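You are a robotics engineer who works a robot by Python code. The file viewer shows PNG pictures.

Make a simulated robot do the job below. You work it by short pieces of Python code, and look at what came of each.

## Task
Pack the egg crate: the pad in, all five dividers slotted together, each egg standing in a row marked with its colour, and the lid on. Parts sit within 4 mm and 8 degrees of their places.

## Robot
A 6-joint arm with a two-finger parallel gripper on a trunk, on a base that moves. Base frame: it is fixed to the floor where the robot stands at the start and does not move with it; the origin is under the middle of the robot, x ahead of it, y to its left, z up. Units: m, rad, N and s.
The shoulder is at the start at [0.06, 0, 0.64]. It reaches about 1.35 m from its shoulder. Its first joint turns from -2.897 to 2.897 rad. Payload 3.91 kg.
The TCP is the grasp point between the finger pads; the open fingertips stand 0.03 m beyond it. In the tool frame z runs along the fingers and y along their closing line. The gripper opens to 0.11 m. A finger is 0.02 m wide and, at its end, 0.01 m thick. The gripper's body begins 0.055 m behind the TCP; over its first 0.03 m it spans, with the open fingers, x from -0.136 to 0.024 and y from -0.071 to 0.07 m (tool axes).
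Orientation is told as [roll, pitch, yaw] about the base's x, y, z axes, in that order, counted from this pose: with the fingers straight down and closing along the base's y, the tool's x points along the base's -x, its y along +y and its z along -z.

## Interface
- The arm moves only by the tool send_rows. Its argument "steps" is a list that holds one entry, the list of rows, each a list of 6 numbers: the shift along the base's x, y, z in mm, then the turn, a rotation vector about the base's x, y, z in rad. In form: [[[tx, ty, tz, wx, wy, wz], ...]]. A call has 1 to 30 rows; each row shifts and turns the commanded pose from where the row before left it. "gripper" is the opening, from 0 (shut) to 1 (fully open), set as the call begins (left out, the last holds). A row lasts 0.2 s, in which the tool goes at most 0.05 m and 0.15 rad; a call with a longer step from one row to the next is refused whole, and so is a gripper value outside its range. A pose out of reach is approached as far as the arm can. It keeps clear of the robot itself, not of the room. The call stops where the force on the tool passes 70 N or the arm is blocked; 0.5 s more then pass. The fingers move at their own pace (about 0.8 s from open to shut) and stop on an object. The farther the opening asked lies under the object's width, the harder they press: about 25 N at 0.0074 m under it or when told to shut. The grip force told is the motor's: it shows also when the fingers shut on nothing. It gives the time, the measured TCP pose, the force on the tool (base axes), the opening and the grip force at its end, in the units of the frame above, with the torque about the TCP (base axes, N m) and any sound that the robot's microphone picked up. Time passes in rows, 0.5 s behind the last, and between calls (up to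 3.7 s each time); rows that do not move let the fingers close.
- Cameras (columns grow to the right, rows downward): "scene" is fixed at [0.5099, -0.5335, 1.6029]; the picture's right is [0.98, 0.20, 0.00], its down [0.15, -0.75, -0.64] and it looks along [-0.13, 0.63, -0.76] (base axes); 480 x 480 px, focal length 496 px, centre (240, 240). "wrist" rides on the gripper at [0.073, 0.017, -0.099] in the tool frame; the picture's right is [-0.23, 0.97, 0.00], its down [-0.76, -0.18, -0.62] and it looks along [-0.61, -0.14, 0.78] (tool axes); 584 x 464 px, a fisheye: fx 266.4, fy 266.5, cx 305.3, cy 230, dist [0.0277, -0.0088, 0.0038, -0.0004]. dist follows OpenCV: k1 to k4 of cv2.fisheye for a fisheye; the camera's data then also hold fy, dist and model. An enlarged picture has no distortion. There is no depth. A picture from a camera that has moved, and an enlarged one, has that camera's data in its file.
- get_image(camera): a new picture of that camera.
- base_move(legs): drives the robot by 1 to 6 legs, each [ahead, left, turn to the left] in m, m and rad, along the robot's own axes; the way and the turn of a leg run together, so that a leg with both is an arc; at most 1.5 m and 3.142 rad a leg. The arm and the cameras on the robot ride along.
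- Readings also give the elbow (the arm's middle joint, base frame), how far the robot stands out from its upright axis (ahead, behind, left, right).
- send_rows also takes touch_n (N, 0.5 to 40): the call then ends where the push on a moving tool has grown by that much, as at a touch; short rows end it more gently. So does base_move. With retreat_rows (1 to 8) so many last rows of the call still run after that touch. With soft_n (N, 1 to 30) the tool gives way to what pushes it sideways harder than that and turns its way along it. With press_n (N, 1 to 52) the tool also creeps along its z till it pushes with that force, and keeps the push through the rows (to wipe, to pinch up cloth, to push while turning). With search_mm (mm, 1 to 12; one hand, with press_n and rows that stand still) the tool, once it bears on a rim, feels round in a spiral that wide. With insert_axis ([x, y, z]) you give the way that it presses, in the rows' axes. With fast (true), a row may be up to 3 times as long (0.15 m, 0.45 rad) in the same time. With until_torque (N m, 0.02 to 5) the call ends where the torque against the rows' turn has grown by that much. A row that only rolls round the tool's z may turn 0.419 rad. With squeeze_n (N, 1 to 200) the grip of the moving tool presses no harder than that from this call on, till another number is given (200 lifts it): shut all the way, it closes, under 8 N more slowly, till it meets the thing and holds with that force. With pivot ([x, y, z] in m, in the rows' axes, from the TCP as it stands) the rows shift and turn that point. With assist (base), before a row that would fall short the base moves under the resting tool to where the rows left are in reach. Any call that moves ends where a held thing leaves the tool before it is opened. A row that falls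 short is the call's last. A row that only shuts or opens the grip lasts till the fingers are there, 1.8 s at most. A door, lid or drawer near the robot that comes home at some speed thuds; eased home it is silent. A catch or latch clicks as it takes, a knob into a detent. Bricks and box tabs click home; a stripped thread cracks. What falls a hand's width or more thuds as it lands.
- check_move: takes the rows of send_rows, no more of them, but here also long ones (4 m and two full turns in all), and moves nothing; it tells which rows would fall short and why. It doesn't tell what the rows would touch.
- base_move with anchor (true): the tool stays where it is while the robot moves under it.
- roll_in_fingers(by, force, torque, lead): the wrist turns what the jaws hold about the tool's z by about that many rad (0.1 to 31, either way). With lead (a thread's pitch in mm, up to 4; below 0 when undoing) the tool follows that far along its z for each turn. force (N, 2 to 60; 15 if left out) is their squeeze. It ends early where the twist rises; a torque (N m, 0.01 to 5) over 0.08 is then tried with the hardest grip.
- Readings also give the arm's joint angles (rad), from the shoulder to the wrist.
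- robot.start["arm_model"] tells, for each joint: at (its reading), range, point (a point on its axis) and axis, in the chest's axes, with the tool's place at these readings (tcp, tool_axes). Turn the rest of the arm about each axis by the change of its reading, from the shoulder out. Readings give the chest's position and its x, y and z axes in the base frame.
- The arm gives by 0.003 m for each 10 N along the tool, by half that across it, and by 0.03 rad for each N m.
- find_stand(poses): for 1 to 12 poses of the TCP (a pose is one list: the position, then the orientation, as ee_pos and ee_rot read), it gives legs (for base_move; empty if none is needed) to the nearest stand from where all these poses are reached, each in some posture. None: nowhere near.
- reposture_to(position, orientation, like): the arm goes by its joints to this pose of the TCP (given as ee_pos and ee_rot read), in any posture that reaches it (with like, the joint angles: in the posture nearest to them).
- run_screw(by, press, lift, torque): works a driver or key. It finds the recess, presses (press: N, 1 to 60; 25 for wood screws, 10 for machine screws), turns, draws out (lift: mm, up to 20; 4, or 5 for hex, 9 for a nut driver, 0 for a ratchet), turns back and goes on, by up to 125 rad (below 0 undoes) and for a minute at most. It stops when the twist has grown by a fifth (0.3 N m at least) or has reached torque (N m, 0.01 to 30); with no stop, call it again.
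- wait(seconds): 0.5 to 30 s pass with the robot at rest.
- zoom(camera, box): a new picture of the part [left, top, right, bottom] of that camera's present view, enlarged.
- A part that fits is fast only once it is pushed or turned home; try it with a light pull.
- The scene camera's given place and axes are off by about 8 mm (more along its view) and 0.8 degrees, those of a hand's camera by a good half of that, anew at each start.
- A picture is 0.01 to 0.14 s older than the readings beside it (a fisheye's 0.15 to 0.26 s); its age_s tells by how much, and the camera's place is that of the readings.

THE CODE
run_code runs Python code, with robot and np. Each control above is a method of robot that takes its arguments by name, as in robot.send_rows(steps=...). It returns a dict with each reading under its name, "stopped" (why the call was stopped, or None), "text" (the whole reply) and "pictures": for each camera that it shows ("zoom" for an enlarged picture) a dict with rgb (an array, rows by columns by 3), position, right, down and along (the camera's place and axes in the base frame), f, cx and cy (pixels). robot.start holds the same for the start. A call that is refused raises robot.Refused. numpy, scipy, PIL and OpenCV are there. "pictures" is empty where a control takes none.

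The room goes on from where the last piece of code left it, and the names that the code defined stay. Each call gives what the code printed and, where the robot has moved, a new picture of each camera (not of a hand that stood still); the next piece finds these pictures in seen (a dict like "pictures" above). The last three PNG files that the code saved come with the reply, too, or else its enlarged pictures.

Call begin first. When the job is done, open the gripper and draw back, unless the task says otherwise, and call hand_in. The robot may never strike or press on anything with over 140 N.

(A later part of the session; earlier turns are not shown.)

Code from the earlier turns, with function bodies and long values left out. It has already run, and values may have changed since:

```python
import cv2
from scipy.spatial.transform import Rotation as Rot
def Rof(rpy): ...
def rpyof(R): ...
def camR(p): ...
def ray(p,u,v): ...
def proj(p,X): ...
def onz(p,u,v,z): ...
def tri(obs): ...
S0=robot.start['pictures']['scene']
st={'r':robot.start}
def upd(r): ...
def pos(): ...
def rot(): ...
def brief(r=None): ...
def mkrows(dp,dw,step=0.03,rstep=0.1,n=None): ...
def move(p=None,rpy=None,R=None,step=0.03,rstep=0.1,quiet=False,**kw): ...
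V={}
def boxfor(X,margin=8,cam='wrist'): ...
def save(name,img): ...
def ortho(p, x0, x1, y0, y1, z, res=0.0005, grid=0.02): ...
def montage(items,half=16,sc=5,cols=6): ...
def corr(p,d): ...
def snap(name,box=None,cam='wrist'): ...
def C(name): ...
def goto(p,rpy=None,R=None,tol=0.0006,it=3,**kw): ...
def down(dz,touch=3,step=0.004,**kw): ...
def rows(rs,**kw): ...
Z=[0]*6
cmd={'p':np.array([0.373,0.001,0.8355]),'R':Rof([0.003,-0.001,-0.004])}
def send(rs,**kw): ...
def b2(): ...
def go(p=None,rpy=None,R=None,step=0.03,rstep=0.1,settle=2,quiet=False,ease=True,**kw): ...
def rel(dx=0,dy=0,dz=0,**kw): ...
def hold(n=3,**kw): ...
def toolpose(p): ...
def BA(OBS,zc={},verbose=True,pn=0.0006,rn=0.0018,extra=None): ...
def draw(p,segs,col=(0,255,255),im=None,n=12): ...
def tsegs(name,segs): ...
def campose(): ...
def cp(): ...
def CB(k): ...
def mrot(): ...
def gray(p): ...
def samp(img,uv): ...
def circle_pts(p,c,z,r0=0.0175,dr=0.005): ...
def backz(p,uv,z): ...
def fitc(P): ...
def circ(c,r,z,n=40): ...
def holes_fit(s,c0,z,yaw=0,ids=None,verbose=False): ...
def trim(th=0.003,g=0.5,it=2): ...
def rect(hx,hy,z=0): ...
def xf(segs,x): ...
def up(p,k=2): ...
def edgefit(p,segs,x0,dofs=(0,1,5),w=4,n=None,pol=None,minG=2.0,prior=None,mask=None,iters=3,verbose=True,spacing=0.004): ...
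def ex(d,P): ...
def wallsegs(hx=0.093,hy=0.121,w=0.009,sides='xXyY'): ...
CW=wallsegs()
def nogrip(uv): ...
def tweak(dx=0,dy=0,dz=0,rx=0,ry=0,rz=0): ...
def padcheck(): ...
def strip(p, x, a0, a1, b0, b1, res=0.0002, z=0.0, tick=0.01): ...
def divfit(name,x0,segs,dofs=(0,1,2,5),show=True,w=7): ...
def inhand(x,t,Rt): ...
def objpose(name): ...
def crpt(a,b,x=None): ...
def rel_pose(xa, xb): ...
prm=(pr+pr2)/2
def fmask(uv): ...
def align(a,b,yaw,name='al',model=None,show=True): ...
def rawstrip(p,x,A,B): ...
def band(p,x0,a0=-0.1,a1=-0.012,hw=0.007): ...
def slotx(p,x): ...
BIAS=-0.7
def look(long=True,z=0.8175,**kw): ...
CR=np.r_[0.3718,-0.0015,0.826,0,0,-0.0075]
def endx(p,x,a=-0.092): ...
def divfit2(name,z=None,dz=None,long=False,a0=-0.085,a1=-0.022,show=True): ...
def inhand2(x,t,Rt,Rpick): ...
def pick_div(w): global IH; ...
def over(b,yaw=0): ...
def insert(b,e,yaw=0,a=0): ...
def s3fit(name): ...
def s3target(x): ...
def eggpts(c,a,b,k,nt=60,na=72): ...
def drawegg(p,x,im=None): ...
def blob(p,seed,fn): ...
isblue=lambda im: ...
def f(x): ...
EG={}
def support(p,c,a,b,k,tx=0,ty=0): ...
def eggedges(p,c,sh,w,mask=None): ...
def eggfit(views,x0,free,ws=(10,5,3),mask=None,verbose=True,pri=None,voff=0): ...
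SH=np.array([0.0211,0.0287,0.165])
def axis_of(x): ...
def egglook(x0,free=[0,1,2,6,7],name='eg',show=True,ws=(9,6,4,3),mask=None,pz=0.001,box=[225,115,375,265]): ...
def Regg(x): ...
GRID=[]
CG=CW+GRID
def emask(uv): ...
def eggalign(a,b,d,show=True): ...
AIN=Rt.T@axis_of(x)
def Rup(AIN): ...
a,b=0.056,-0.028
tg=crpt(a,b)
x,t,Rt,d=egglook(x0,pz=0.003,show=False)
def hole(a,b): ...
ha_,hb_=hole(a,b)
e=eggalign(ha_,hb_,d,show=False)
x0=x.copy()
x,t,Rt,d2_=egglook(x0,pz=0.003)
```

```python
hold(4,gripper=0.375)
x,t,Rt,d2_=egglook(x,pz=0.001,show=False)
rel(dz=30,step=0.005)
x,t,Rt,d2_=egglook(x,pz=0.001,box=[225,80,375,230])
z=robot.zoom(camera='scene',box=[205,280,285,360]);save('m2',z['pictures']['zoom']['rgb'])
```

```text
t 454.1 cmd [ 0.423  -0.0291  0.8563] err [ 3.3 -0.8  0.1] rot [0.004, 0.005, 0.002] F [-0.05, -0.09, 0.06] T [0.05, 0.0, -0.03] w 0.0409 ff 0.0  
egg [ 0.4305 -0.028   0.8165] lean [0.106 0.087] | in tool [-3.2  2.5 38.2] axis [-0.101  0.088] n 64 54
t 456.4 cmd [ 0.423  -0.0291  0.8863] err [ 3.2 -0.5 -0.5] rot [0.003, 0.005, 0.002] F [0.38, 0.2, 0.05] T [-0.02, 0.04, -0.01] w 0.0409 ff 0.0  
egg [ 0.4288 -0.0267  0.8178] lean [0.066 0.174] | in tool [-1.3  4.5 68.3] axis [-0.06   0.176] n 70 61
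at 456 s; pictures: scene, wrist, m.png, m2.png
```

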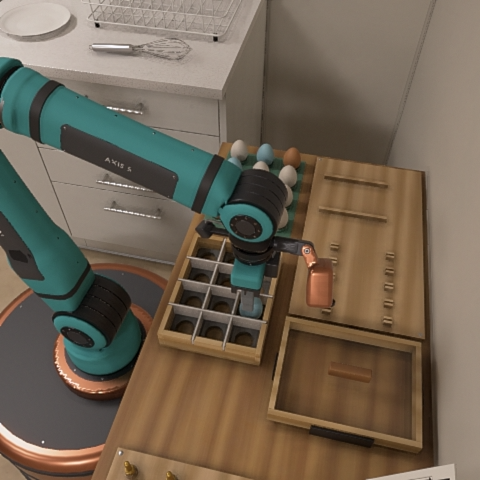

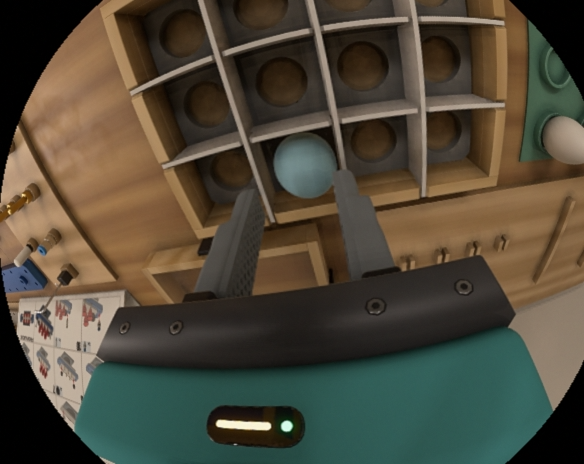

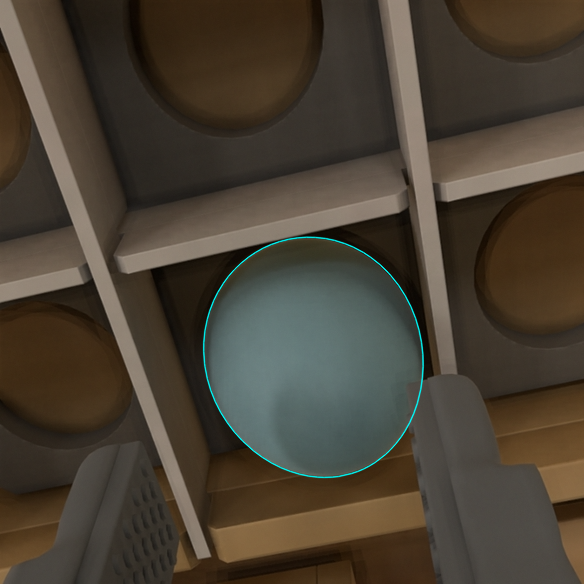

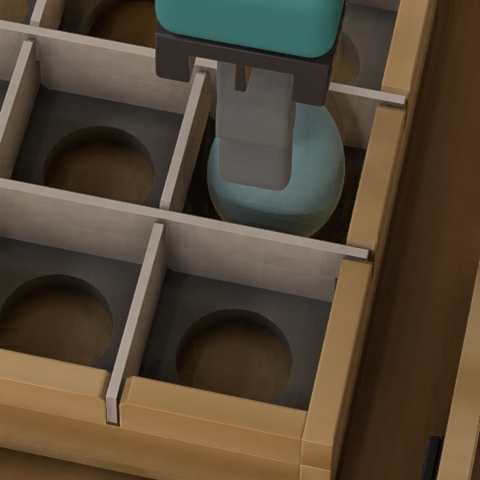

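```python
def cratefit(mask=emask,w=3):
    s=snap('al')
    return edgefit(s,CG,CR,dofs=range(6),mask=mask,w=w,iters=4,prior=[0.003,0.003,0.002,0.003,0.003,0.005],verbose=False)
def eggincell(a,b,lean=(0,0.1),off=(0,0.003),show=True):
    xc=cratefit();Rc=Rot.from_euler('xyz',xc[3:]);h=hole(a,b)
    c=xc[:3]+Rc.apply([h[0]+off[0],h[1]+off[1],-0.0385+0.0286])
    uv=proj(C('al'),c)[0];box=[uv[0]-60,max(0,uv[1]-60),uv[0]+60,max(0,uv[1]-60)+120]
    s=snap('eg',box)
    x,n,ni=eggfit([(s,2)],np.r_[c,SH,lean],[0,1,2,6,7],ws=(12,8,5,3),verbose=False,pri=[.01,.01,0.0003,.001,.002,.1,.1,.1])
    o=(Rc.inv().apply(x[:3]-xc[:3])-[h[0],h[1],0])*1000
    print('cell',a,b,'centre off hole',np.round(o[:2],1),'lean',np.round(x[6:],3),'deg',round(np.degrees(np.hypot(*x[6:])),1),'sphere off',np.round(o[:2]-7.7*x[6:],1),'n',n,ni)
    if show: save('m',drawegg(s,x))
    return x,o
x,o=eggincell(0.056,-0.028,(0.06,0.17),(0.001,0.004))
rel(dx=40,dz=15,step=0.01,settle=3)
x,o=eggincell(0.056,-0.028,(0.06,0.17),(0.001,0.004))
```

```text
cell 0.056 -0.028 centre off hole [1.1 4.4] lean [0.071 0.179] deg 11.0 sphere off [0.6 3. ] n 69 60
t 458.5 cmd [ 0.463  -0.0291  0.9013] err [ 4.1 -2.1 -0.1] rot [0.004, 0.005, 0.002] F [0.0, -0.07, -0.33] T [0.0, 0.02, 0.0] w 0.0409 ff 0.0  
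cell 0.056 -0.028 centre off hole [1.3 4.5] lean [0.072 0.221] deg 13.3 sphere off [0.7 2.8] n 72 66
at 459 s; pictures: scene, wrist, m.png
```

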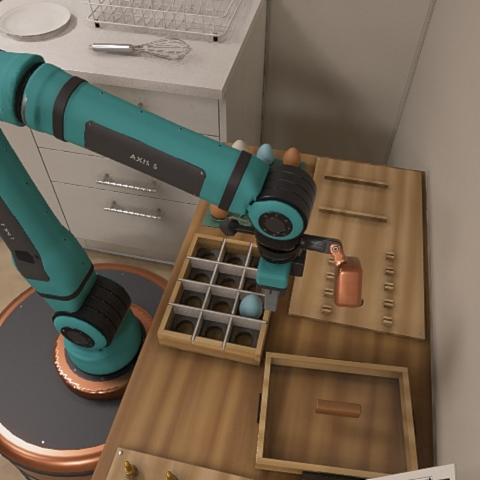

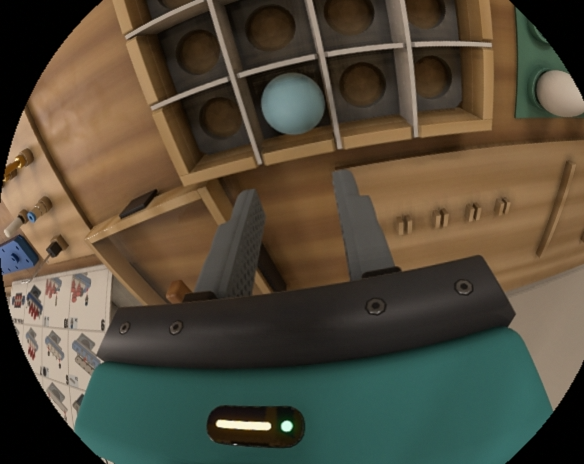

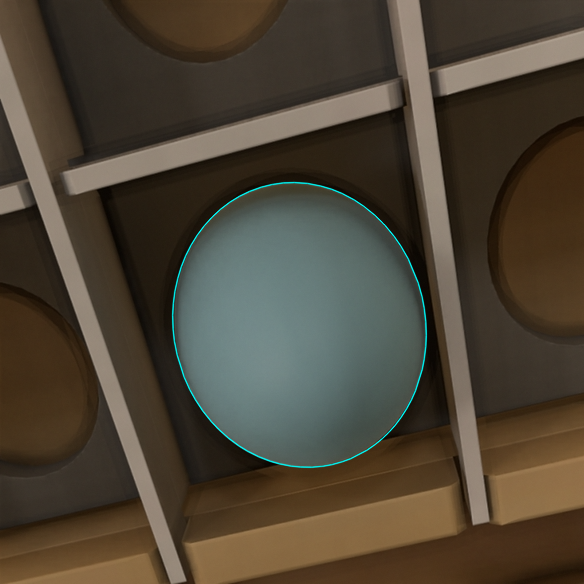

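```python
print(st['r']['text'])
upd(robot.wait(seconds=2));print(st['r']['text'])
s=snap('sc1',None,'scene')
save('m',np.hstack([cv2.resize(S0['rgb'],None,fx=1.5,fy=1.5),cv2.resize(s['rgb'],None,fx=1.5,fy=1.5)]))
z=robot.zoom(camera='scene',box=[240,290,430,480]);save('m2',z['pictures']['zoom']['rgb'])
```

```text
t: 458.5
ee_pos: [0.4671, -0.0312, 0.9012]
ee_rot: [0.004, 0.005, 0.002]
contact_force: [0.7, 0.5, 0.2]
mean force: [0.0, -0.07, -0.33]
wrist_torque: [0.0, 0.02, 0.0]
grip_width: 0.0409
finger_force: 0.0
joint angles: [0.077, -0.298, 0.0, 2.159, 0.002, 1.285, -0.079]
elbow: [-0.0662, 0.0117, 1.2196]
joints allow a turn about the tool's z of: [2.967, -2.793]
robot x, y, heading: [-0.0027, 0.0018, -0.001]
stands out: [0.606, 0.305, 0.305, 0.305]
chest position: [0.0606, 0.0006, 0.6386]
chest axes: [[1.0, 0.0, -0.0016], [0.0, 1.0, 0.0], [0.0016, 0.0, 1.0]]
t: 460.5
ee_pos: [0.4671, -0.0312, 0.9012]
ee_rot: [0.004, 0.005, 0.002]
contact_force: [0.0, -1.0, -0.2]
mean force: [-0.02, 0.01, 0.08]
wrist_torque: [0.01, 0.0, -0.03]
grip_width: 0.0409
finger_force: 0.1
joint angles: [0.077, -0.298, 0.0, 2.159, 0.002, 1.285, -0.079]
elbow: [-0.0662, 0.0117, 1.2196]
robot x, y, heading: [-0.0027, 0.0018, -0.001]
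stands out: [0.606, 0.305, 0.305, 0.305]
chest position: [0.0606, 0.0006, 0.6386]
chest axes: [[1.0, 0.0, -0.0016], [0.0, 1.0, 0.0], [0.0016, 0.0, 1.0]]
at 461 s; pictures: scene, wrist, m.png, m2.png
```

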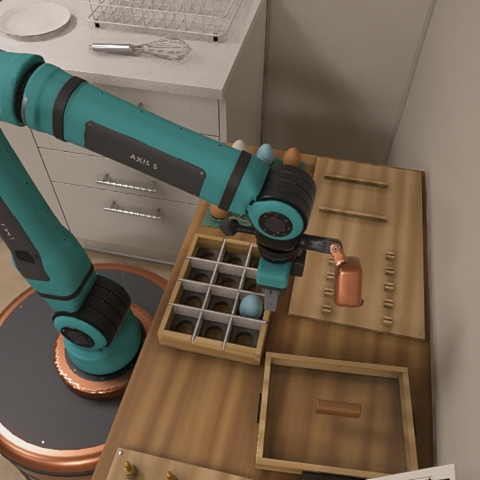

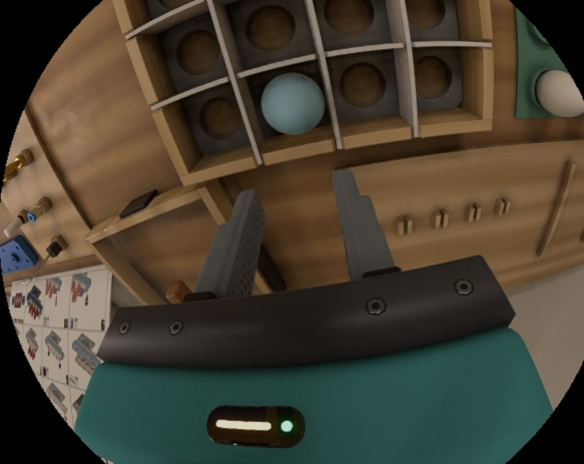

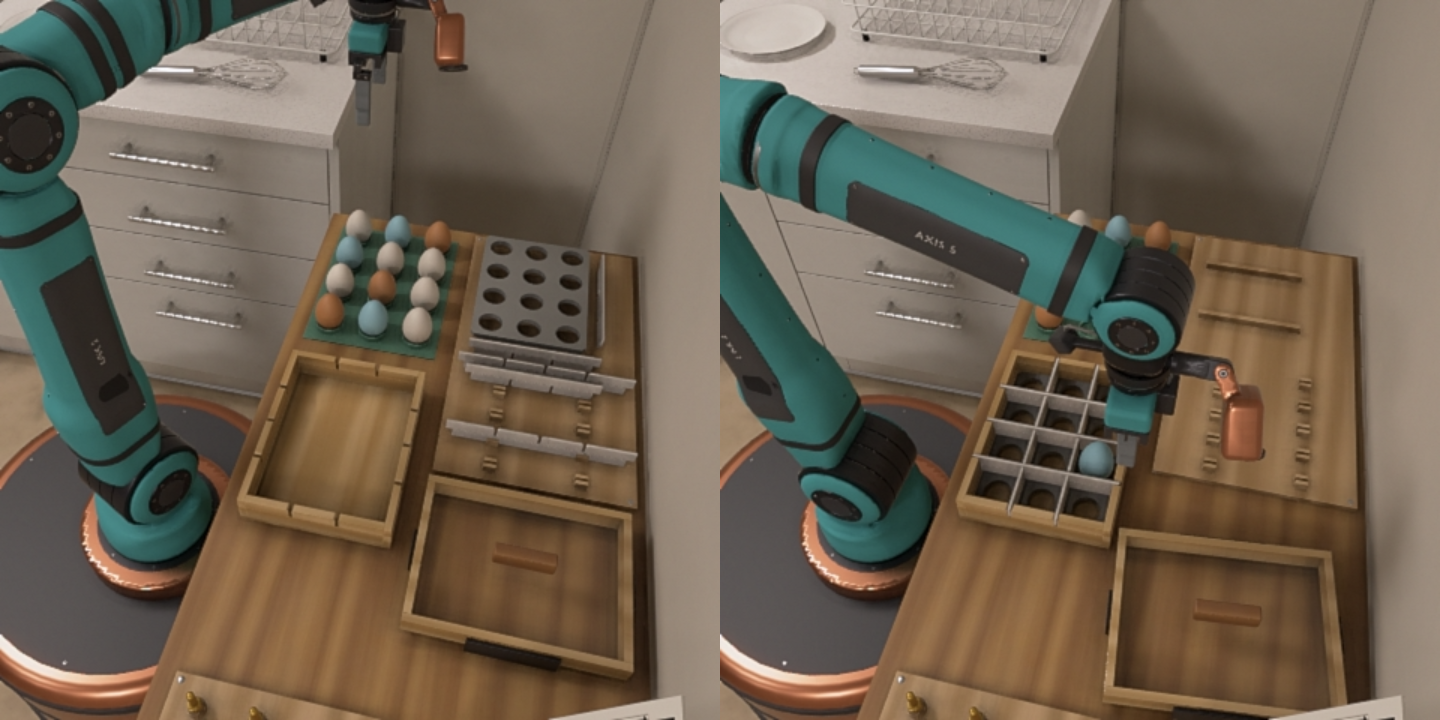

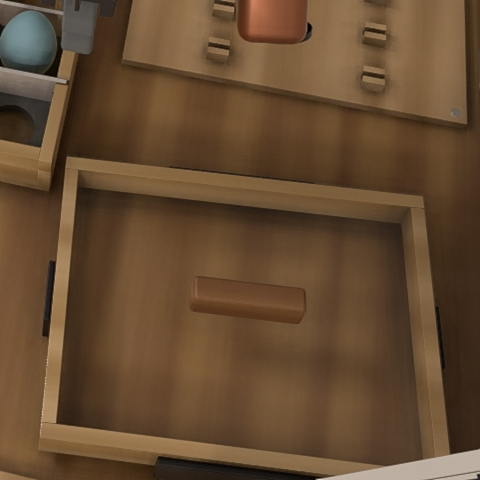

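```python
def toolincrate(a,b):
    xc=cratefit();t,Rt=toolpose(V['al']);h=hole(a,b)
    o=(Rot.from_euler('xyz',xc[3:]).inv().apply(t+Rt@[0,BIAS/1000*0.6,0.03]-xc[:3])-[h[0],h[1],0])*1000
    print('tips off hole',np.round(o,1),'(z above rim)');return o
a,b=0.056,-0.028
go([0.4255,-0.0285,0.885],[0,0,0],gripper=0.50,step=0.01,settle=3)
o=toolincrate(a,b)
rel(dx=(1.9-o[0])*0.8,dy=(0.55-o[1])*0.8,dz=6-o[2],step=0.005,touch_n=2)
o=toolincrate(a,b)
rel(dx=(1.9-o[0])*0.6,dy=(0.55-o[1])*0.6,dz=1.2-o[2],step=0.0015,touch_n=1.5,ease=False)
o=toolincrate(a,b)
hold(2,gripper=0.44);hold(2,gripper=0.39)
hold(7,gripper=0.0,squeeze_n=6)
t,Rt=campose()
x,t,Rt,d=egglook(np.r_[t+Rt@[0,-0.0003,0.040],SH,0.05,0.04],pz=0.002)
```

```text
t 462.6 cmd [ 0.4255 -0.0285  0.885 ] err [ 2.5 -0.3 -1.6] rot [-0.003, -0.005, 0.001] F [-0.21, -0.09, -0.17] T [-0.01, 0.0, 0.0] w 0.055 ff 0.2  
tips off hole [ 1.5  0.5 27.4] (z above rim)
t 464.6 cmd [ 0.4258 -0.0285  0.8636] err [ 4.2 -2.4 -1.5] rot [-0.003, -0.005, 0.001] F [0.31, 0.25, -0.06] T [0.01, 0.02, 0.0] w 0.055 ff 0.1  
tips off hole [ 2.9 -1.3  6.1] (z above rim)
t 466.0 cmd [ 0.4252 -0.0274  0.8587] err [ 3.3 -1.3 -0.3] rot [-0.003, -0.005, 0.001] F [0.28, -0.45, -0.22] T [0.01, 0.0, 0.0] w 0.055 ff 0.0  
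tips off hole [1.7 1.  2.7] (z above rim)
t 466.8 cmd [ 0.4252 -0.0274  0.8587] err [ 3.2 -1.6 -0.4] rot [-0.003, -0.004, 0.001] F [-0.36, 0.2, 0.4] T [0.01, 0.06, -0.01] w 0.0487 ff 0.1  
t 467.6 cmd [ 0.4252 -0.0274  0.8587] err [ 3.4 -0.8 -0.2] rot [-0.004, 0.0, 0.001] F [0.09, 0.44, -0.04] T [0.02, 0.03, 0.01] w 0.0436 ff 0.0  
t 470.0 cmd [ 0.4252 -0.0274  0.8587] err [ 4.5 -1.1  0.9] rot [-0.004, 0.002, 0.001] F [0.02, 0.3, 1.78] T [-0.01, 0.01, 0.0] w 0.0318 ff 6.2  
egg [ 0.4312 -0.0294  0.8166] lean [0.152 0.064] | in tool [-1.3 -0.6 42.3] axis [-0.149  0.061] n 64 50
at 470 s; pictures: scene, wrist, m.png
```

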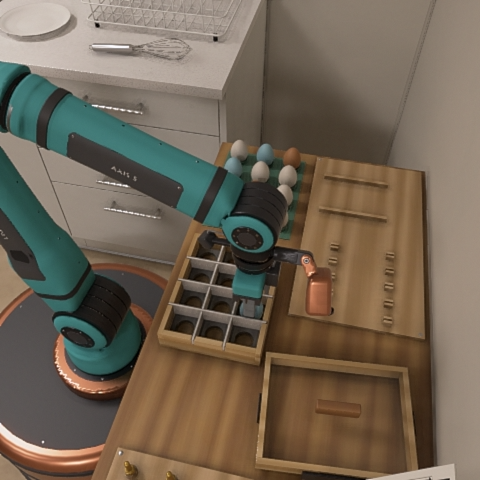

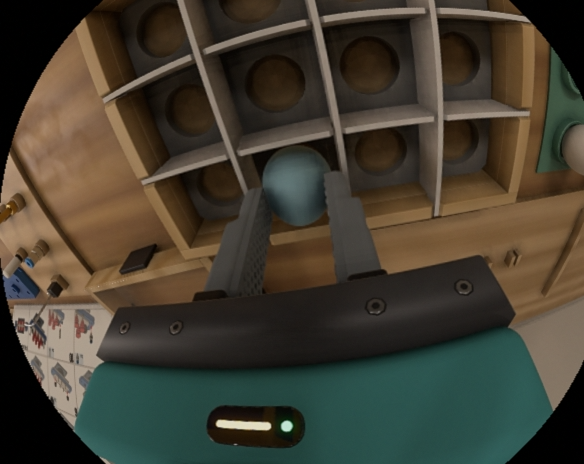

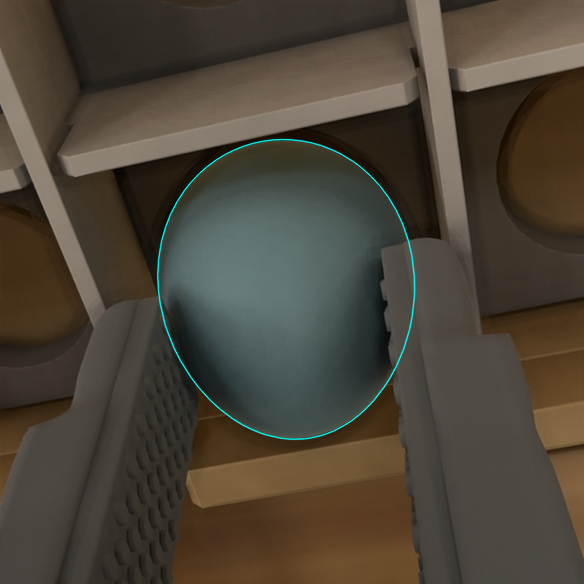

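```python
rel(dz=4,step=0.001,ease=False)
hold(6)
def relook(x,d,AIN=None,**kw):
    t,Rt=campose();x0=x.copy();x0[:3]=t+Rt@d/1000
    if AIN is not None:
        w=Rt@AIN;x0[6:]=w[:2]
    x,t,Rt,d=egglook(x0,pz=0.002,**kw);return x,Rt.T@axis_of(x),d
x,AIN,d=relook(x,d)
```

```text
t 471.6 cmd [ 0.4252 -0.0274  0.8627] err [ 3.1 -0.3 -0.4] rot [-0.004, 0.002, 0.001] F [0.21, -0.16, -0.47] T [-0.01, -0.02, 0.0] w 0.032 ff 6.2  
t 472.9 cmd [ 0.4252 -0.0274  0.8627] err [ 3.  -0.6 -0.6] rot [-0.004, 0.002, 0.001] F [0.02, 0.07, -0.47] T [0.02, 0.01, -0.01] w 0.032 ff 6.1  
egg [ 0.4302 -0.0311  0.8179] lean [0.155 0.07 ] | in tool [-1.5 -0.6 42.7] axis [-0.152  0.066] n 64 53
at 473 s; pictures: scene, wrist, m.png
```

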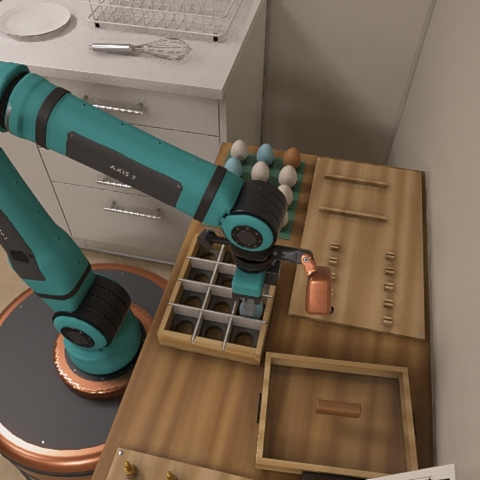

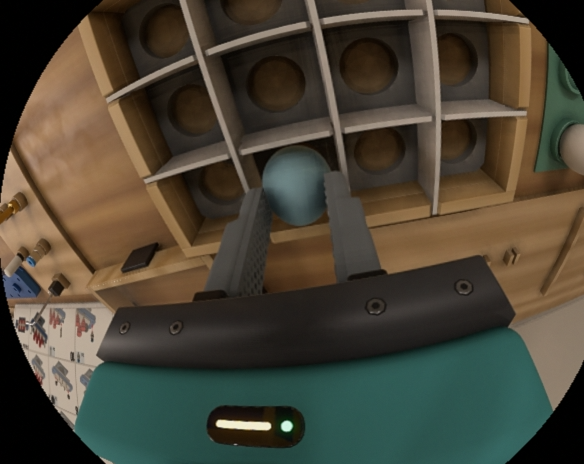

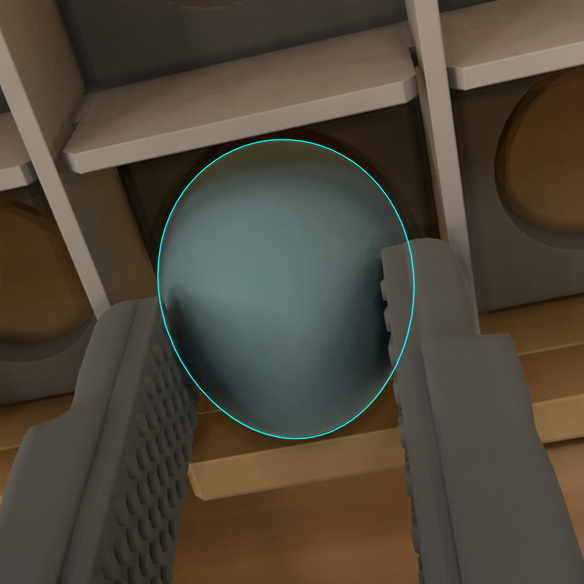

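```python
LEAN=np.array([0,0.04]);OFF=np.array([0,0.0024])
def Rplace(AIN):
    R=Rof([0,0,0]);w=R@AIN;tgt=np.r_[LEAN,np.sqrt(1-LEAN@LEAN)];v=np.cross(w,tgt)
    return Rot.from_rotvec(v/np.linalg.norm(v)*np.arcsin(np.linalg.norm(v))).as_matrix()@R
def eggalign(a,b,d):
    xc=cratefit();t,Rt=toolpose(V['al']);h=np.array(hole(a,b))+OFF
    c=t+Rt@(np.array(d)/1000)
    e=(Rot.from_euler('xyz',xc[3:]).inv().apply(c-xc[:3])-[h[0],h[1],0])*1000
    e[2]+=38.5-28.7
    print('   crate',xc[[0,1,2,5]],'egg off target',np.round(e,1))
    return e
def settle_egg(a,b,d,e):
    # from a few mm above the floor: centre, then down to a light touch
    for i in range(4):
        if abs(e[0])<0.7 and -0.7<e[1]<0.4: break
        tweak(dx=-e[0]*0.6,dy=-e[1]*0.6);e=eggalign(a,b,d)
    r=rel(dz=0.3-e[2],step=0.001,touch_n=1.5,ease=False,quiet=True);e=eggalign(a,b,d)
    for i in range(5):
        if abs(e[0])<0.9 and -0.8<e[1]<0.5 and e[2]<1.3: break
        tweak(dx=-e[0]*0.5,dy=-e[1]*0.5,dz=np.clip(0.5-e[2],-0.7,0.4) if not st['r']['stopped'] else 0.2);e=eggalign(a,b,d)
    hold(3)
    return e
Rn=Rplace(AIN);cen=cmd['p']+cmd['R']@d/1000+[-0.0025,0.001,0.002]
go(cen-Rn@d/1000,R=Rn,step=0.002,rstep=0.025,settle=3,touch_n=2.5)
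x,AIN,d=relook(x,d,AIN)
e=eggalign(a,b,d)
e=settle_egg(a,b,d,e)
```

```text
t 475.5 cmd [ 0.4162 -0.0276  0.864 ] err [ 1.9 -1.  -1.9] rot [0.021, -0.156, 0.01] F [0.16, -0.05, -0.51] T [-0.02, 0.04, 0.0] w 0.032 ff 5.7  
egg [ 0.4267 -0.0295  0.8211] lean [-0.023  0.05 ] | in tool [-1.3 -0.6 42.3] axis [-0.131  0.071] n 59 46
   crate [ 0.3713 -0.0024  0.8256 -0.0119] egg off target [-0.1 -0.5  5.6]
   crate [ 0.3719 -0.0007  0.8262 -0.0121] egg off target [-0.9 -0.5  0.8]
   crate [ 0.3712 -0.0007  0.8261 -0.0121] egg off target [-0.2 -0.5  0.8]
t 478.9 cmd [ 0.4167 -0.0273  0.8585] err [ 1.7 -0.   0.8] rot [0.021, -0.156, 0.01] F [0.37, -0.04, 0.23] T [0.02, -0.01, 0.0] w 0.032 ff 5.7
at 479 s; pictures: scene, wrist, m.png
```

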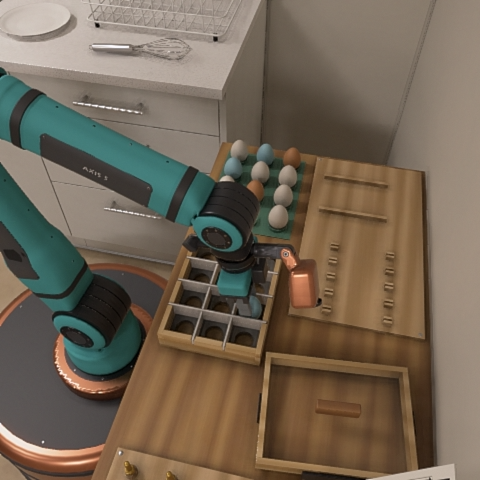

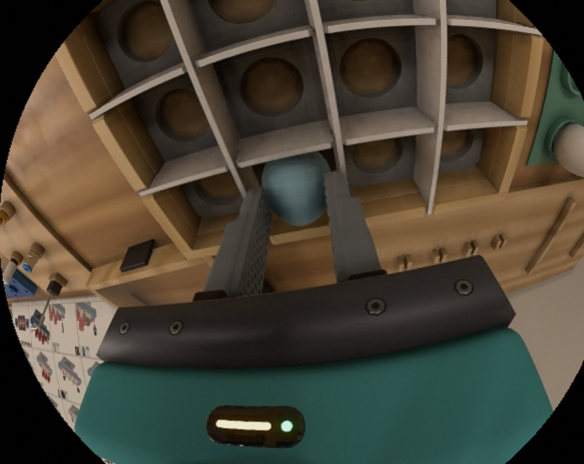

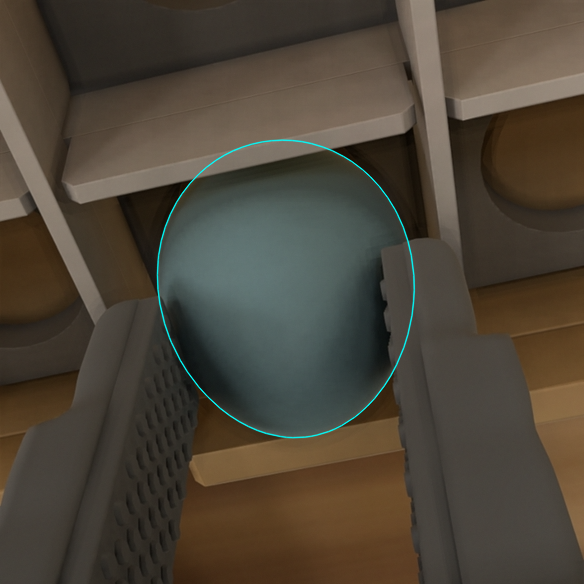

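```python
hold(4,gripper=0.345);hold(3,gripper=0.42)
rel(dz=30,step=0.005,quiet=True)
go([crpt(a,b)[0]+0.02,cmd['p'][1],0.90],[0,0,0],step=0.012,rstep=0.04,settle=3)
x,o=eggincell(a,b,(0.0,0.08),(0.0,0.0035))
```

```text
t 480.1 cmd [ 0.4167 -0.0273  0.8585] err [ 4.   0.1 -0.3] rot [0.021, -0.154, 0.01] F [-0.09, 0.03, 0.23] T [-0.02, -0.02, 0.01] w 0.0379 ff 0.1  
t 481.1 cmd [ 0.4167 -0.0273  0.8585] err [ 3.5  0.6 -0.1] rot [0.025, -0.154, 0.008] F [-0.15, 0.36, -0.01] T [-0.01, -0.03, 0.01] w 0.046 ff 0.0  
t 485.3 cmd [ 0.4476 -0.0273  0.9   ] err [ 2.9 -1.4 -1.1] rot [0.001, -0.002, 0.002] F [-0.19, -0.29, 0.05] T [0.01, -0.02, 0.02] w 0.046 ff 0.0  
cell 0.056 -0.028 centre off hole [0.5 3.9] lean [0.04  0.145] deg 8.6 sphere off [0.2 2.8] n 72 67
at 485 s; pictures: scene, wrist, m.png
```

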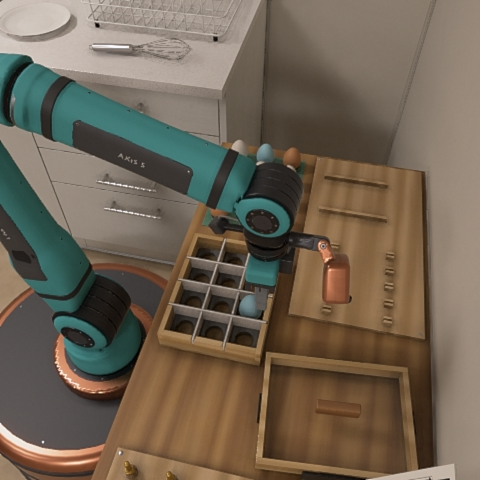

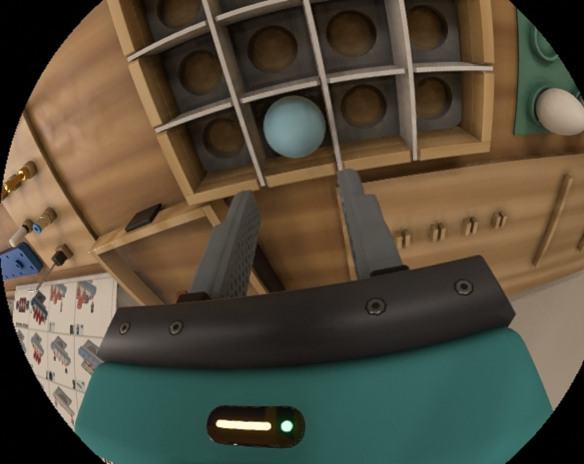

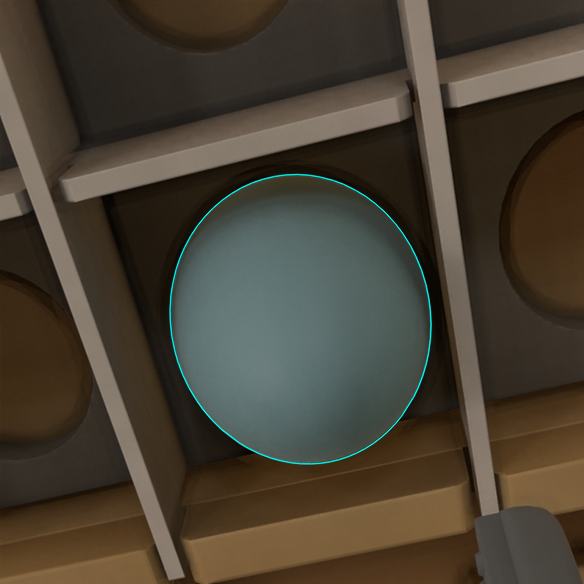

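```python
LEAN=np.array([0,0.04]);OFF=np.array([0,0.003]);DZG=40.3
class Abort(Exception): pass
def Rpick(x): return Rot.from_rotvec([-(x[7]-LEAN[1]),x[6],0]).as_matrix()@Rof([0,0,0])
def errs(): return pos()-cmd['p']
def pick_egg(k):
    x=np.r_[EG[k][0],EG[k][1]-0.001,0.8118,SH,0,0.13]
    R=Rpick(x)
    go([cmd['p'][0],cmd['p'][1],max(cmd['p'][2],0.90)],step=0.012,settle=0,quiet=True)
    c=x[:3]+[-0.0028,0.0008,0.001]
    go(c-R[:,2]*0.095,R=R,gripper=0.49,step=0.03,rstep=0.06,settle=0,quiet=True)
    go(c-R[:,2]*0.068,step=0.008,settle=3,quiet=True)
    x,t,Rt,d=egglook(x,show=False,ws=(14,9,5,3),box=[225,90,375,240])
    if np.hypot(*d[:2])>7 or abs(d[2]-68)>6: raise Abort('egg not where expected')
    x[2]=0.8118;R=Rpick(x);c=cmd['p']+cmd['R']@d/1000
    want=np.array([0,BIAS*0.4-0.4,DZG])
    r=go(c-R@want/1000,R=R,step=0.005,rstep=0.03,touch_n=2,quiet=True)
    if r['stopped']: raise Abort('touch on descent')
    for i in range(4):
        x,t,Rt,d=egglook(x,show=False,pz=0.0015)
        e=d-want
        if abs(e[0])<1.5 and abs(e[1])<0.8 and abs(e[2])<0.8: break
        w=Rt@e*0.6;tweak(*w)
    send([Z]*2,gripper=0.395)
    send([Z]*7,gripper=0.0,squeeze_n=6)
    rel(dz=4,step=0.001,ease=False,settle=4)
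    x,AIN,d2=relook(x,d,Rt.T@axis_of(x))
    if not(0.031<st['r']['grip_width']<0.039) or abs(d2[2]-d[2])>2: raise Abort('grip')
    go(cmd['p']+axis_of(x)*0.014,step=0.004,settle=0,quiet=True)
    go([cmd['p'][0],cmd['p'][1],0.934],R=Rplace(AIN),step=0.012,rstep=0.03,settle=2,quiet=True)
    x,AIN,d=relook(x,d2,AIN)
    if abs(d2[2]-d[2])>1.5: raise Abort('slip')
    return x,AIN,d
def settle_egg(a,b,d,e):
    for i in range(4):
        if abs(e[0])<0.7 and -0.9<e[1]<0.3: break
        tweak(dx=-e[0]*0.6,dy=-e[1]*0.6);e=eggalign(a,b,d)
    r=rel(dz=0.5-e[2],step=0.001,touch_n=1.5,ease=False,quiet=True);e=eggalign(a,b,d)
    for i in range(7):
        if abs(e[0])<0.9 and -0.5<e[1]<0.3 and e[2]<1.2: break
        tweak(dx=-e[0]*0.5 if abs(e[0])>0.4 else 0,dy=-e[1]*0.5,dz=np.clip(0.5-e[2],-0.7,0.4) if not st['r']['stopped'] else 0.2);e=eggalign(a,b,d)
    hold(3)
    return e
def place_egg(a,b,x,AIN,d):
    R=Rplace(AIN);h=np.array(hole(a,b))+OFF;tg=crpt(*h)-R@d/1000
    go([tg[0]-0.003,tg[1]+0.001,0.934],R=R,step=0.016,settle=2,quiet=True)
    x,AIN,d2=relook(x,d,AIN,show=False)
    if abs(d2[2]-d[2])>1.5 or st['r']['grip_width']<0.03: raise Abort('slip')
    d=(d+d2)/2
    e=eggalign(a,b,d)
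    if np.hypot(*e[:2])>6: raise Abort('crate moved?')
    r=rel(dx=-e[0]*0.8,dy=-e[1]*0.8-0.8,dz=16-e[2],step=0.007,touch_n=2.5,quiet=True)
    if r['stopped']: raise Abort('touch')
    e=eggalign(a,b,d)
    r=rel(dx=-e[0]*0.6,dy=-(e[1]+0.3)*0.6,dz=4.5-e[2],step=0.003,touch_n=2,ease=False,quiet=True)
    if r['stopped']: raise Abort('touch')
    e=eggalign(a,b,d)
    e=settle_egg(a,b,d,e)
    if e[2]>2.5: raise Abort('high')
    w=st['r']['grip_width']
    send([Z]*4,gripper=(w+0.006)/0.11);send([Z]*2,gripper=0.42)
    rel(dz=26,step=0.005,quiet=True,settle=0)
    go([crpt(a,b)[0]+0.015,cmd['p'][1],0.90],[0,0,0],step=0.012,rstep=0.04,settle=3,quiet=True)
    return eggincell(a,b,(0.0,0.07),(0.0,0.0035))
x,AIN,d=pick_egg((0,2))
```

```text
egg [0.3082 0.3518 0.8126] lean [-0.01  0.14] | in tool [ 0.   2.8 68.6] axis [0.012 0.048] n 72 72
egg [0.3088 0.3519 0.8124] lean [-0.006  0.14 ] | in tool [-0.1 -2.1 40.8] axis [-0.    0.04] n 72 72
egg [0.3088 0.3519 0.8124] lean [-0.004  0.14 ] | in tool [-0.  -1.6 40.7] axis [-0.002  0.041] n 72 72
egg [0.3093 0.3504 0.812 ] lean [-0.006  0.138] | in tool [ 0.2 -0.2 39.4] axis [-0.002  0.039] n 72 72
egg [0.3088 0.3499 0.8107] lean [-0.007  0.14 ] | in tool [ 0.1 -0.6 40.3] axis [0.    0.039] n 72 72
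t 502.9 cmd [0.3054 0.3575 0.8561] err [ 3.8 -1.9  1.2] rot [-0.103, -0.009, 0.0] F [0.0, -0.09, 0.86] T [0.02, -0.04, 0.01] w 0.0287 ff 4.7  
egg [0.3093 0.3509 0.8121] lean [0.05  0.098] | in tool [-0.2 -0.4 45.1] axis [-0.059 -0.005] n 59 56
Traceback (most recent call last):
  File "code94", line 65, in <module>
    x,AIN,d=pick_egg((0,2))
            ~~~~~~~~^^^^^^^
  File "code94", line 28, in pick_egg
    if not(0.031<st['r']['grip_width']<0.039) or abs(d2[2]-d[2])>2: raise Abort('grip')
                                                                    ^^^^^^^^^^^^^^^^^^^
Abort: grip
at 503 s; pictures: scene, wrist, m.png
```

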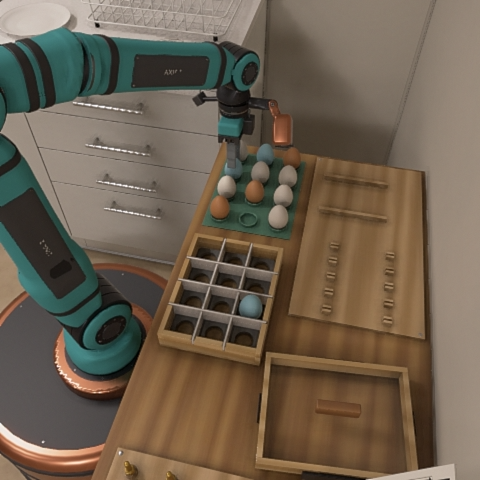

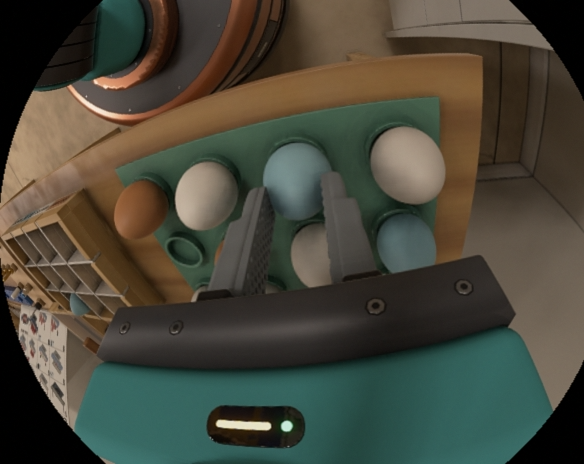

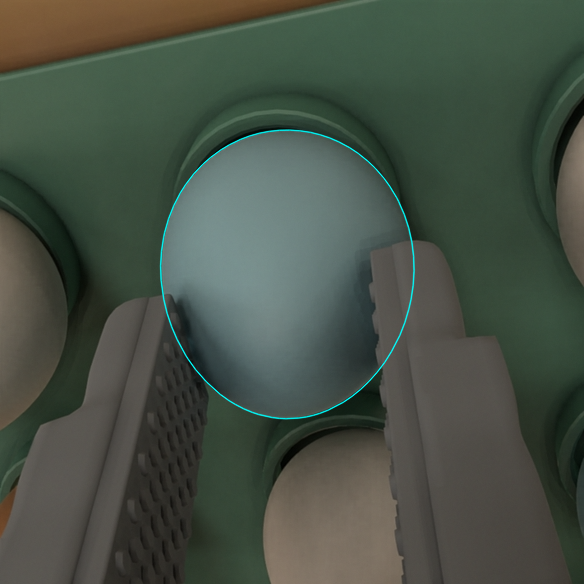

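```python
hold(4,gripper=0.47)
want=np.array([0,BIAS*0.4-0.4,DZG])
x=np.r_[0.3088,0.3505,0.8118,SH,0,0.13]
def centre_on(x,want,n=5):
    for i in range(n):
        x,t,Rt,d=egglook(x,show=False,pz=0.0015)
        e=d-want
        if abs(e[0])<1.5 and abs(e[1])<0.8 and abs(e[2])<0.8: break
        w=Rt@e*(0.6 if np.abs(e).max()<3 else 0.85);tweak(*w)
    return x,t,Rt,d
x,t,Rt,d=centre_on(x,want)
hold(2,gripper=0.395)
hold(3,gripper=0.0,squeeze_n=6)
for i in range(3): hold(3)
x,AIN,d2=relook(x,d,Rt.T@axis_of(x))
for i in range(3):
    rel(dz=1.5,step=0.001,ease=False,settle=3)
    x,AIN,d2=relook(x,d2,AIN)
```

```text
t 504.1 cmd [0.3054 0.3575 0.8561] err [ 3.8 -1.9  0.8] rot [-0.103, -0.009, 0.0] F [-0.02, 0.1, 0.0] T [0.02, -0.02, 0.01] w 0.052 ff 0.1  
egg [0.3096 0.3511 0.8123] lean [0.062 0.1  ] | in tool [-0.6 -0.2 44.6] axis [-0.069 -0.004] n 72 72
egg [0.3098 0.3505 0.8115] lean [0.065 0.101] | in tool [-0.6 -0.2 40.5] axis [-0.074 -0.002] n 72 71
t 506.8 cmd [0.3059 0.3575 0.8524] err [ 1.6 -1.7 -0.6] rot [-0.103, -0.012, 0.003] F [-0.02, -0.24, 0.11] T [0.02, 0.01, -0.02] w 0.0452 ff 0.1  
t 508.6 cmd [0.3059 0.3575 0.8524] err [ 2.  -1.4  0.2] rot [-0.11, -0.011, 0.001] F [-0.05, -0.53, 0.72] T [-0.08, -0.01, -0.01] w 0.0328 ff 5.7  
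t 509.3 cmd [0.3059 0.3575 0.8524] err [ 2.  -1.4  0.3] rot [-0.11, -0.011, 0.001] F [-0.3, -1.14, 0.95] T [-0.08, 0.01, 0.0] w 0.0328 ff 5.6  
t 510.0 cmd [0.3059 0.3575 0.8524] err [ 2.  -1.4  0.3] rot [-0.11, -0.011, 0.001] F [-0.06, -1.1, 1.05] T [-0.06, 0.0, 0.01] w 0.0328 ff 5.8  
t 510.7 cmd [0.3059 0.3575 0.8524] err [ 2.  -1.4  0.3] rot [-0.11, -0.011, 0.001] F [-0.38, -1.24, 0.98] T [-0.02, -0.01, 0.01] w 0.0328 ff 5.5  
egg [0.3103 0.3503 0.8114] lean [0.099 0.102] | in tool [-0.8 -0.3 41.7] axis [-0.107 -0.008] n 62 58
t 511.8 cmd [0.3059 0.3575 0.8539] err [ 3.6 -0.5 -0.1] rot [-0.113, -0.008, 0.002] F [-0.42, -1.73, 1.84] T [-0.1, 0.01, -0.05] w 0.0326 ff 4.8  
egg [0.3113 0.3505 0.8104] lean [0.125 0.106] | in tool [-0.5 -0.4 41.9] axis [-0.132 -0.004] n 64 60
t 513.1 cmd [0.3059 0.3575 0.8554] err [ 3.7 -1.1  1.4] rot [-0.1, -0.014, 0.001] F [-0.26, -0.01, 0.43] T [-0.03, -0.01, -0.03] w 0.0303 ff 7.2  
egg [0.3098 0.3504 0.812 ] lean [0.088 0.086] | in tool [-0.5 -0.4 44.2] axis [-0.1   -0.015] n 61 59
t 514.2 cmd [0.3059 0.3575 0.8569] err [ 3.6 -0.7  0. ] rot [-0.1, -0.014, 0.001] F [0.57, 0.09, 0.64] T [-0.01, 0.03, 0.02] w 0.0295 ff 6.0  
egg [0.3097 0.3507 0.8119] lean [0.086 0.094] | in tool [-0.5 -0.5 44.4] axis [-0.098 -0.007] n 60 56
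at 514 s; pictures: scene, wrist, m.png
```

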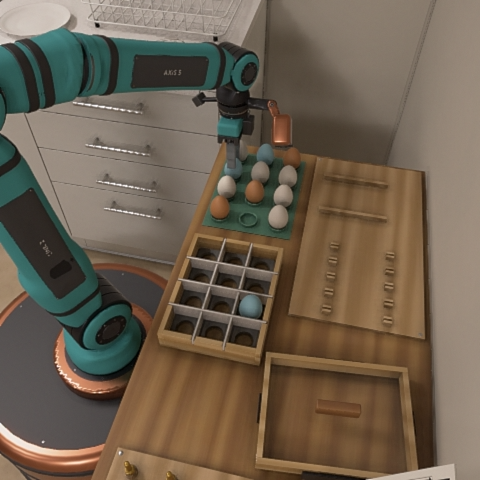

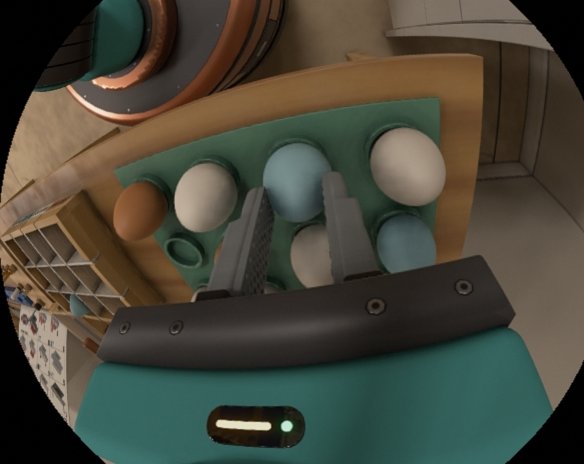

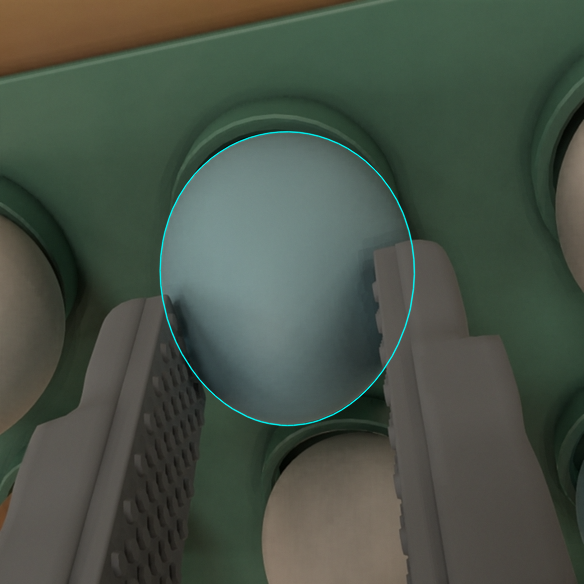

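```python
DZG=36.8
def grip_egg(x):
    want=np.array([0,BIAS*0.4-0.4,DZG])
    x,t,Rt,d=centre_on(x,want)
    send([Z]*2,gripper=0.405)
    send([Z]*6,gripper=0.0,squeeze_n=6);b2()
    rel(dz=4,step=0.001,ease=False,settle=6)
    x,AIN,d2=relook(x,d,Rt.T@axis_of(x))
    if not(0.0335<st['r']['grip_width']<0.040) or d2[2]>39.5: raise Abort('grip')
    go(cmd['p']+axis_of(x)*0.014,step=0.004,settle=0,quiet=True)
    go([cmd['p'][0],cmd['p'][1],0.932],R=Rplace(AIN),step=0.012,rstep=0.03,settle=2)
    x,AIN,d=relook(x,d2,AIN)
    if abs(d2[2]-d[2])>1.2: raise Abort('slip')
    return x,AIN,d
def pick_egg(k):
    x=np.r_[EG[k][0],EG[k][1]-0.001,0.8118,SH,0,0.13]
    R=Rpick(x)
    if cmd['p'][2]<0.90: go([cmd['p'][0],cmd['p'][1],0.90],step=0.012,settle=0,quiet=True)
    c=x[:3]+[-0.0028,0.0008,0.001]
    go(c-R[:,2]*0.095,R=R,gripper=0.49,step=0.03,rstep=0.06,settle=0,quiet=True)
    go(c-R[:,2]*0.068,step=0.008,settle=3,quiet=True)
    x,t,Rt,d=egglook(x,show=False,ws=(14,9,5,3),box=[225,90,375,240])
    if np.hypot(*d[:2])>7 or abs(d[2]-68)>6: raise Abort('egg not where expected')
    x[2]=0.8118;R=Rpick(x);c=cmd['p']+cmd['R']@d/1000
    want=np.array([0,BIAS*0.4-0.4,DZG])
    r=go(c-R@want/1000,R=R,step=0.005,rstep=0.03,touch_n=2,quiet=True)
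    if r['stopped']: raise Abort('touch on descent')
    return grip_egg(x)
def settle_egg(a,b,d,e):
    ax=cmd['R'][:,1];zt=max(0.5,40.1-d[2]+abs(ax[2])*23+abs(cmd['R'][2,0])*10)
    for i in range(4):
        if abs(e[0])<0.7 and -0.9<e[1]<0.3: break
        tweak(dx=-e[0]*0.6,dy=-e[1]*0.6);e=eggalign(a,b,d)
    r=rel(dz=zt-e[2],step=0.001,touch_n=1.5,ease=False,quiet=True);e=eggalign(a,b,d)
    for i in range(7):
        if abs(e[0])<0.9 and -0.5<e[1]<0.3 and e[2]<zt+0.7: break
        tweak(dx=-e[0]*0.5 if abs(e[0])>0.4 else 0,dy=-e[1]*0.5,dz=np.clip(zt-e[2],-0.6,0.4) if not st['r']['stopped'] else 0.3);e=eggalign(a,b,d)
    hold(3)
    if (st['r'].get('mean force') or [0,0,0])[2]>1.0: tweak(dz=0.6);hold(3)
    print('   zt',round(zt,1))
    return e,zt
def place_egg(a,b,x,AIN,d):
    R=Rplace(AIN);h=np.array(hole(a,b))+OFF;tg=crpt(*h)-R@d/1000
    go([tg[0]-0.003,tg[1]+0.001,0.932],R=R,step=0.016,settle=2,quiet=True)
    x,AIN,d2=relook(x,d,AIN,show=False)
    if abs(d2[2]-d[2])>1.5 or st['r']['grip_width']<0.03: raise Abort('slip')
    d=(d+d2)/2
    e=eggalign(a,b,d)
    if np.hypot(*e[:2])>6: raise Abort('crate moved?')
    r=rel(dx=-e[0]*0.8,dy=-e[1]*0.8-0.8,dz=17-e[2],step=0.007,touch_n=2.5,quiet=True)
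    if r['stopped']: raise Abort('touch')
    e=eggalign(a,b,d)
    r=rel(dx=-e[0]*0.6,dy=-(e[1]+0.3)*0.6,dz=6-e[2],step=0.003,touch_n=2,ease=False,quiet=True)
    if r['stopped']: raise Abort('touch')
    e=eggalign(a,b,d)
    e,zt=settle_egg(a,b,d,e)
    if e[2]>4.5: raise Abort('high')
    w=st['r']['grip_width']
    send([Z]*4,gripper=(w+0.0065)/0.11);b2()
    rel(dz=26,step=0.005,quiet=True,settle=0)
    go([crpt(a,b)[0]+0.015,cmd['p'][1],0.90],[0,0,0],step=0.012,rstep=0.04,settle=3,quiet=True)
    return eggincell(a,b,(0.0,0.07),(0.0,0.0035))
hold(4,gripper=0.48)
x,t,Rt,d=egglook(x,show=False,pz=0.0015)
R=Rpick(x);c=cmd['p']+cmd['R']@d/1000
go(c-R@np.array([0,-0.0007,DZG/1000]),R=R,step=0.003,rstep=0.03,touch_n=2)
x,AIN,d=grip_egg(x)
```

```text
t 515.4 cmd [0.3059 0.3575 0.8569] err [ 2.2 -1.8 -2.1] rot [-0.103, -0.013, 0.001] F [0.01, 0.21, 0.08] T [0.01, 0.04, -0.02] w 0.0528 ff 0.0  
egg [0.3114 0.3493 0.8122] lean [0.147 0.032] | in tool [-2.2 -2.5 44.1] axis [-0.158 -0.068] n 72 70
t 517.8 cmd [0.3139 0.351  0.8497] err [ 3.9 -1.1 -0.3] rot [0.005, 0.149, 0.004] F [0.48, -0.31, -0.25] T [0.0, 0.01, 0.03] w 0.0528 ff 0.1  
egg [0.3115 0.3496 0.8105] lean [0.145 0.034] | in tool [ 0.6 -0.5 38. ] axis [0.005 0.039] n 72 72
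egg [0.3115 0.3476 0.8114] lean [0.147 0.034] | in tool [-0.7 -0.8 36.8] axis [0.002 0.039] n 72 72
t 522.7 cmd [0.3135 0.3511 0.849 ] err [ 3.2 -1.2 -0.7] rot [0.0, 0.146, 0.004] F [0.03, 0.17, 0.4] T [0.03, 0.0, -0.01] w 0.0364 ff 5.3  
t 525.0 cmd [0.3135 0.3511 0.853 ] err [ 2.7 -1.1  0. ] rot [0.0, 0.146, 0.004] F [-0.11, -0.03, -0.53] T [0.0, 0.0, -0.01] w 0.0364 ff 5.1  
egg [0.3119 0.349  0.816 ] lean [0.151 0.056] | in tool [ 0.1 -0.4 37.4] axis [-0.006  0.058] n 65 59
t 528.8 cmd [0.3156 0.3518 0.932 ] err [2.9 0.2 1.5] rot [0.02, -0.007, 0.003] F [0.06, -0.14, -0.81] T [-0.01, 0.02, -0.02] w 0.0364 ff 5.3  
egg [0.319  0.3506 0.8946] lean [-0.003  0.042] | in tool [ 0.  -0.4 37.4] axis [-0.001  0.061] n 66 52
at 529 s; pictures: scene, wrist, m.png
```

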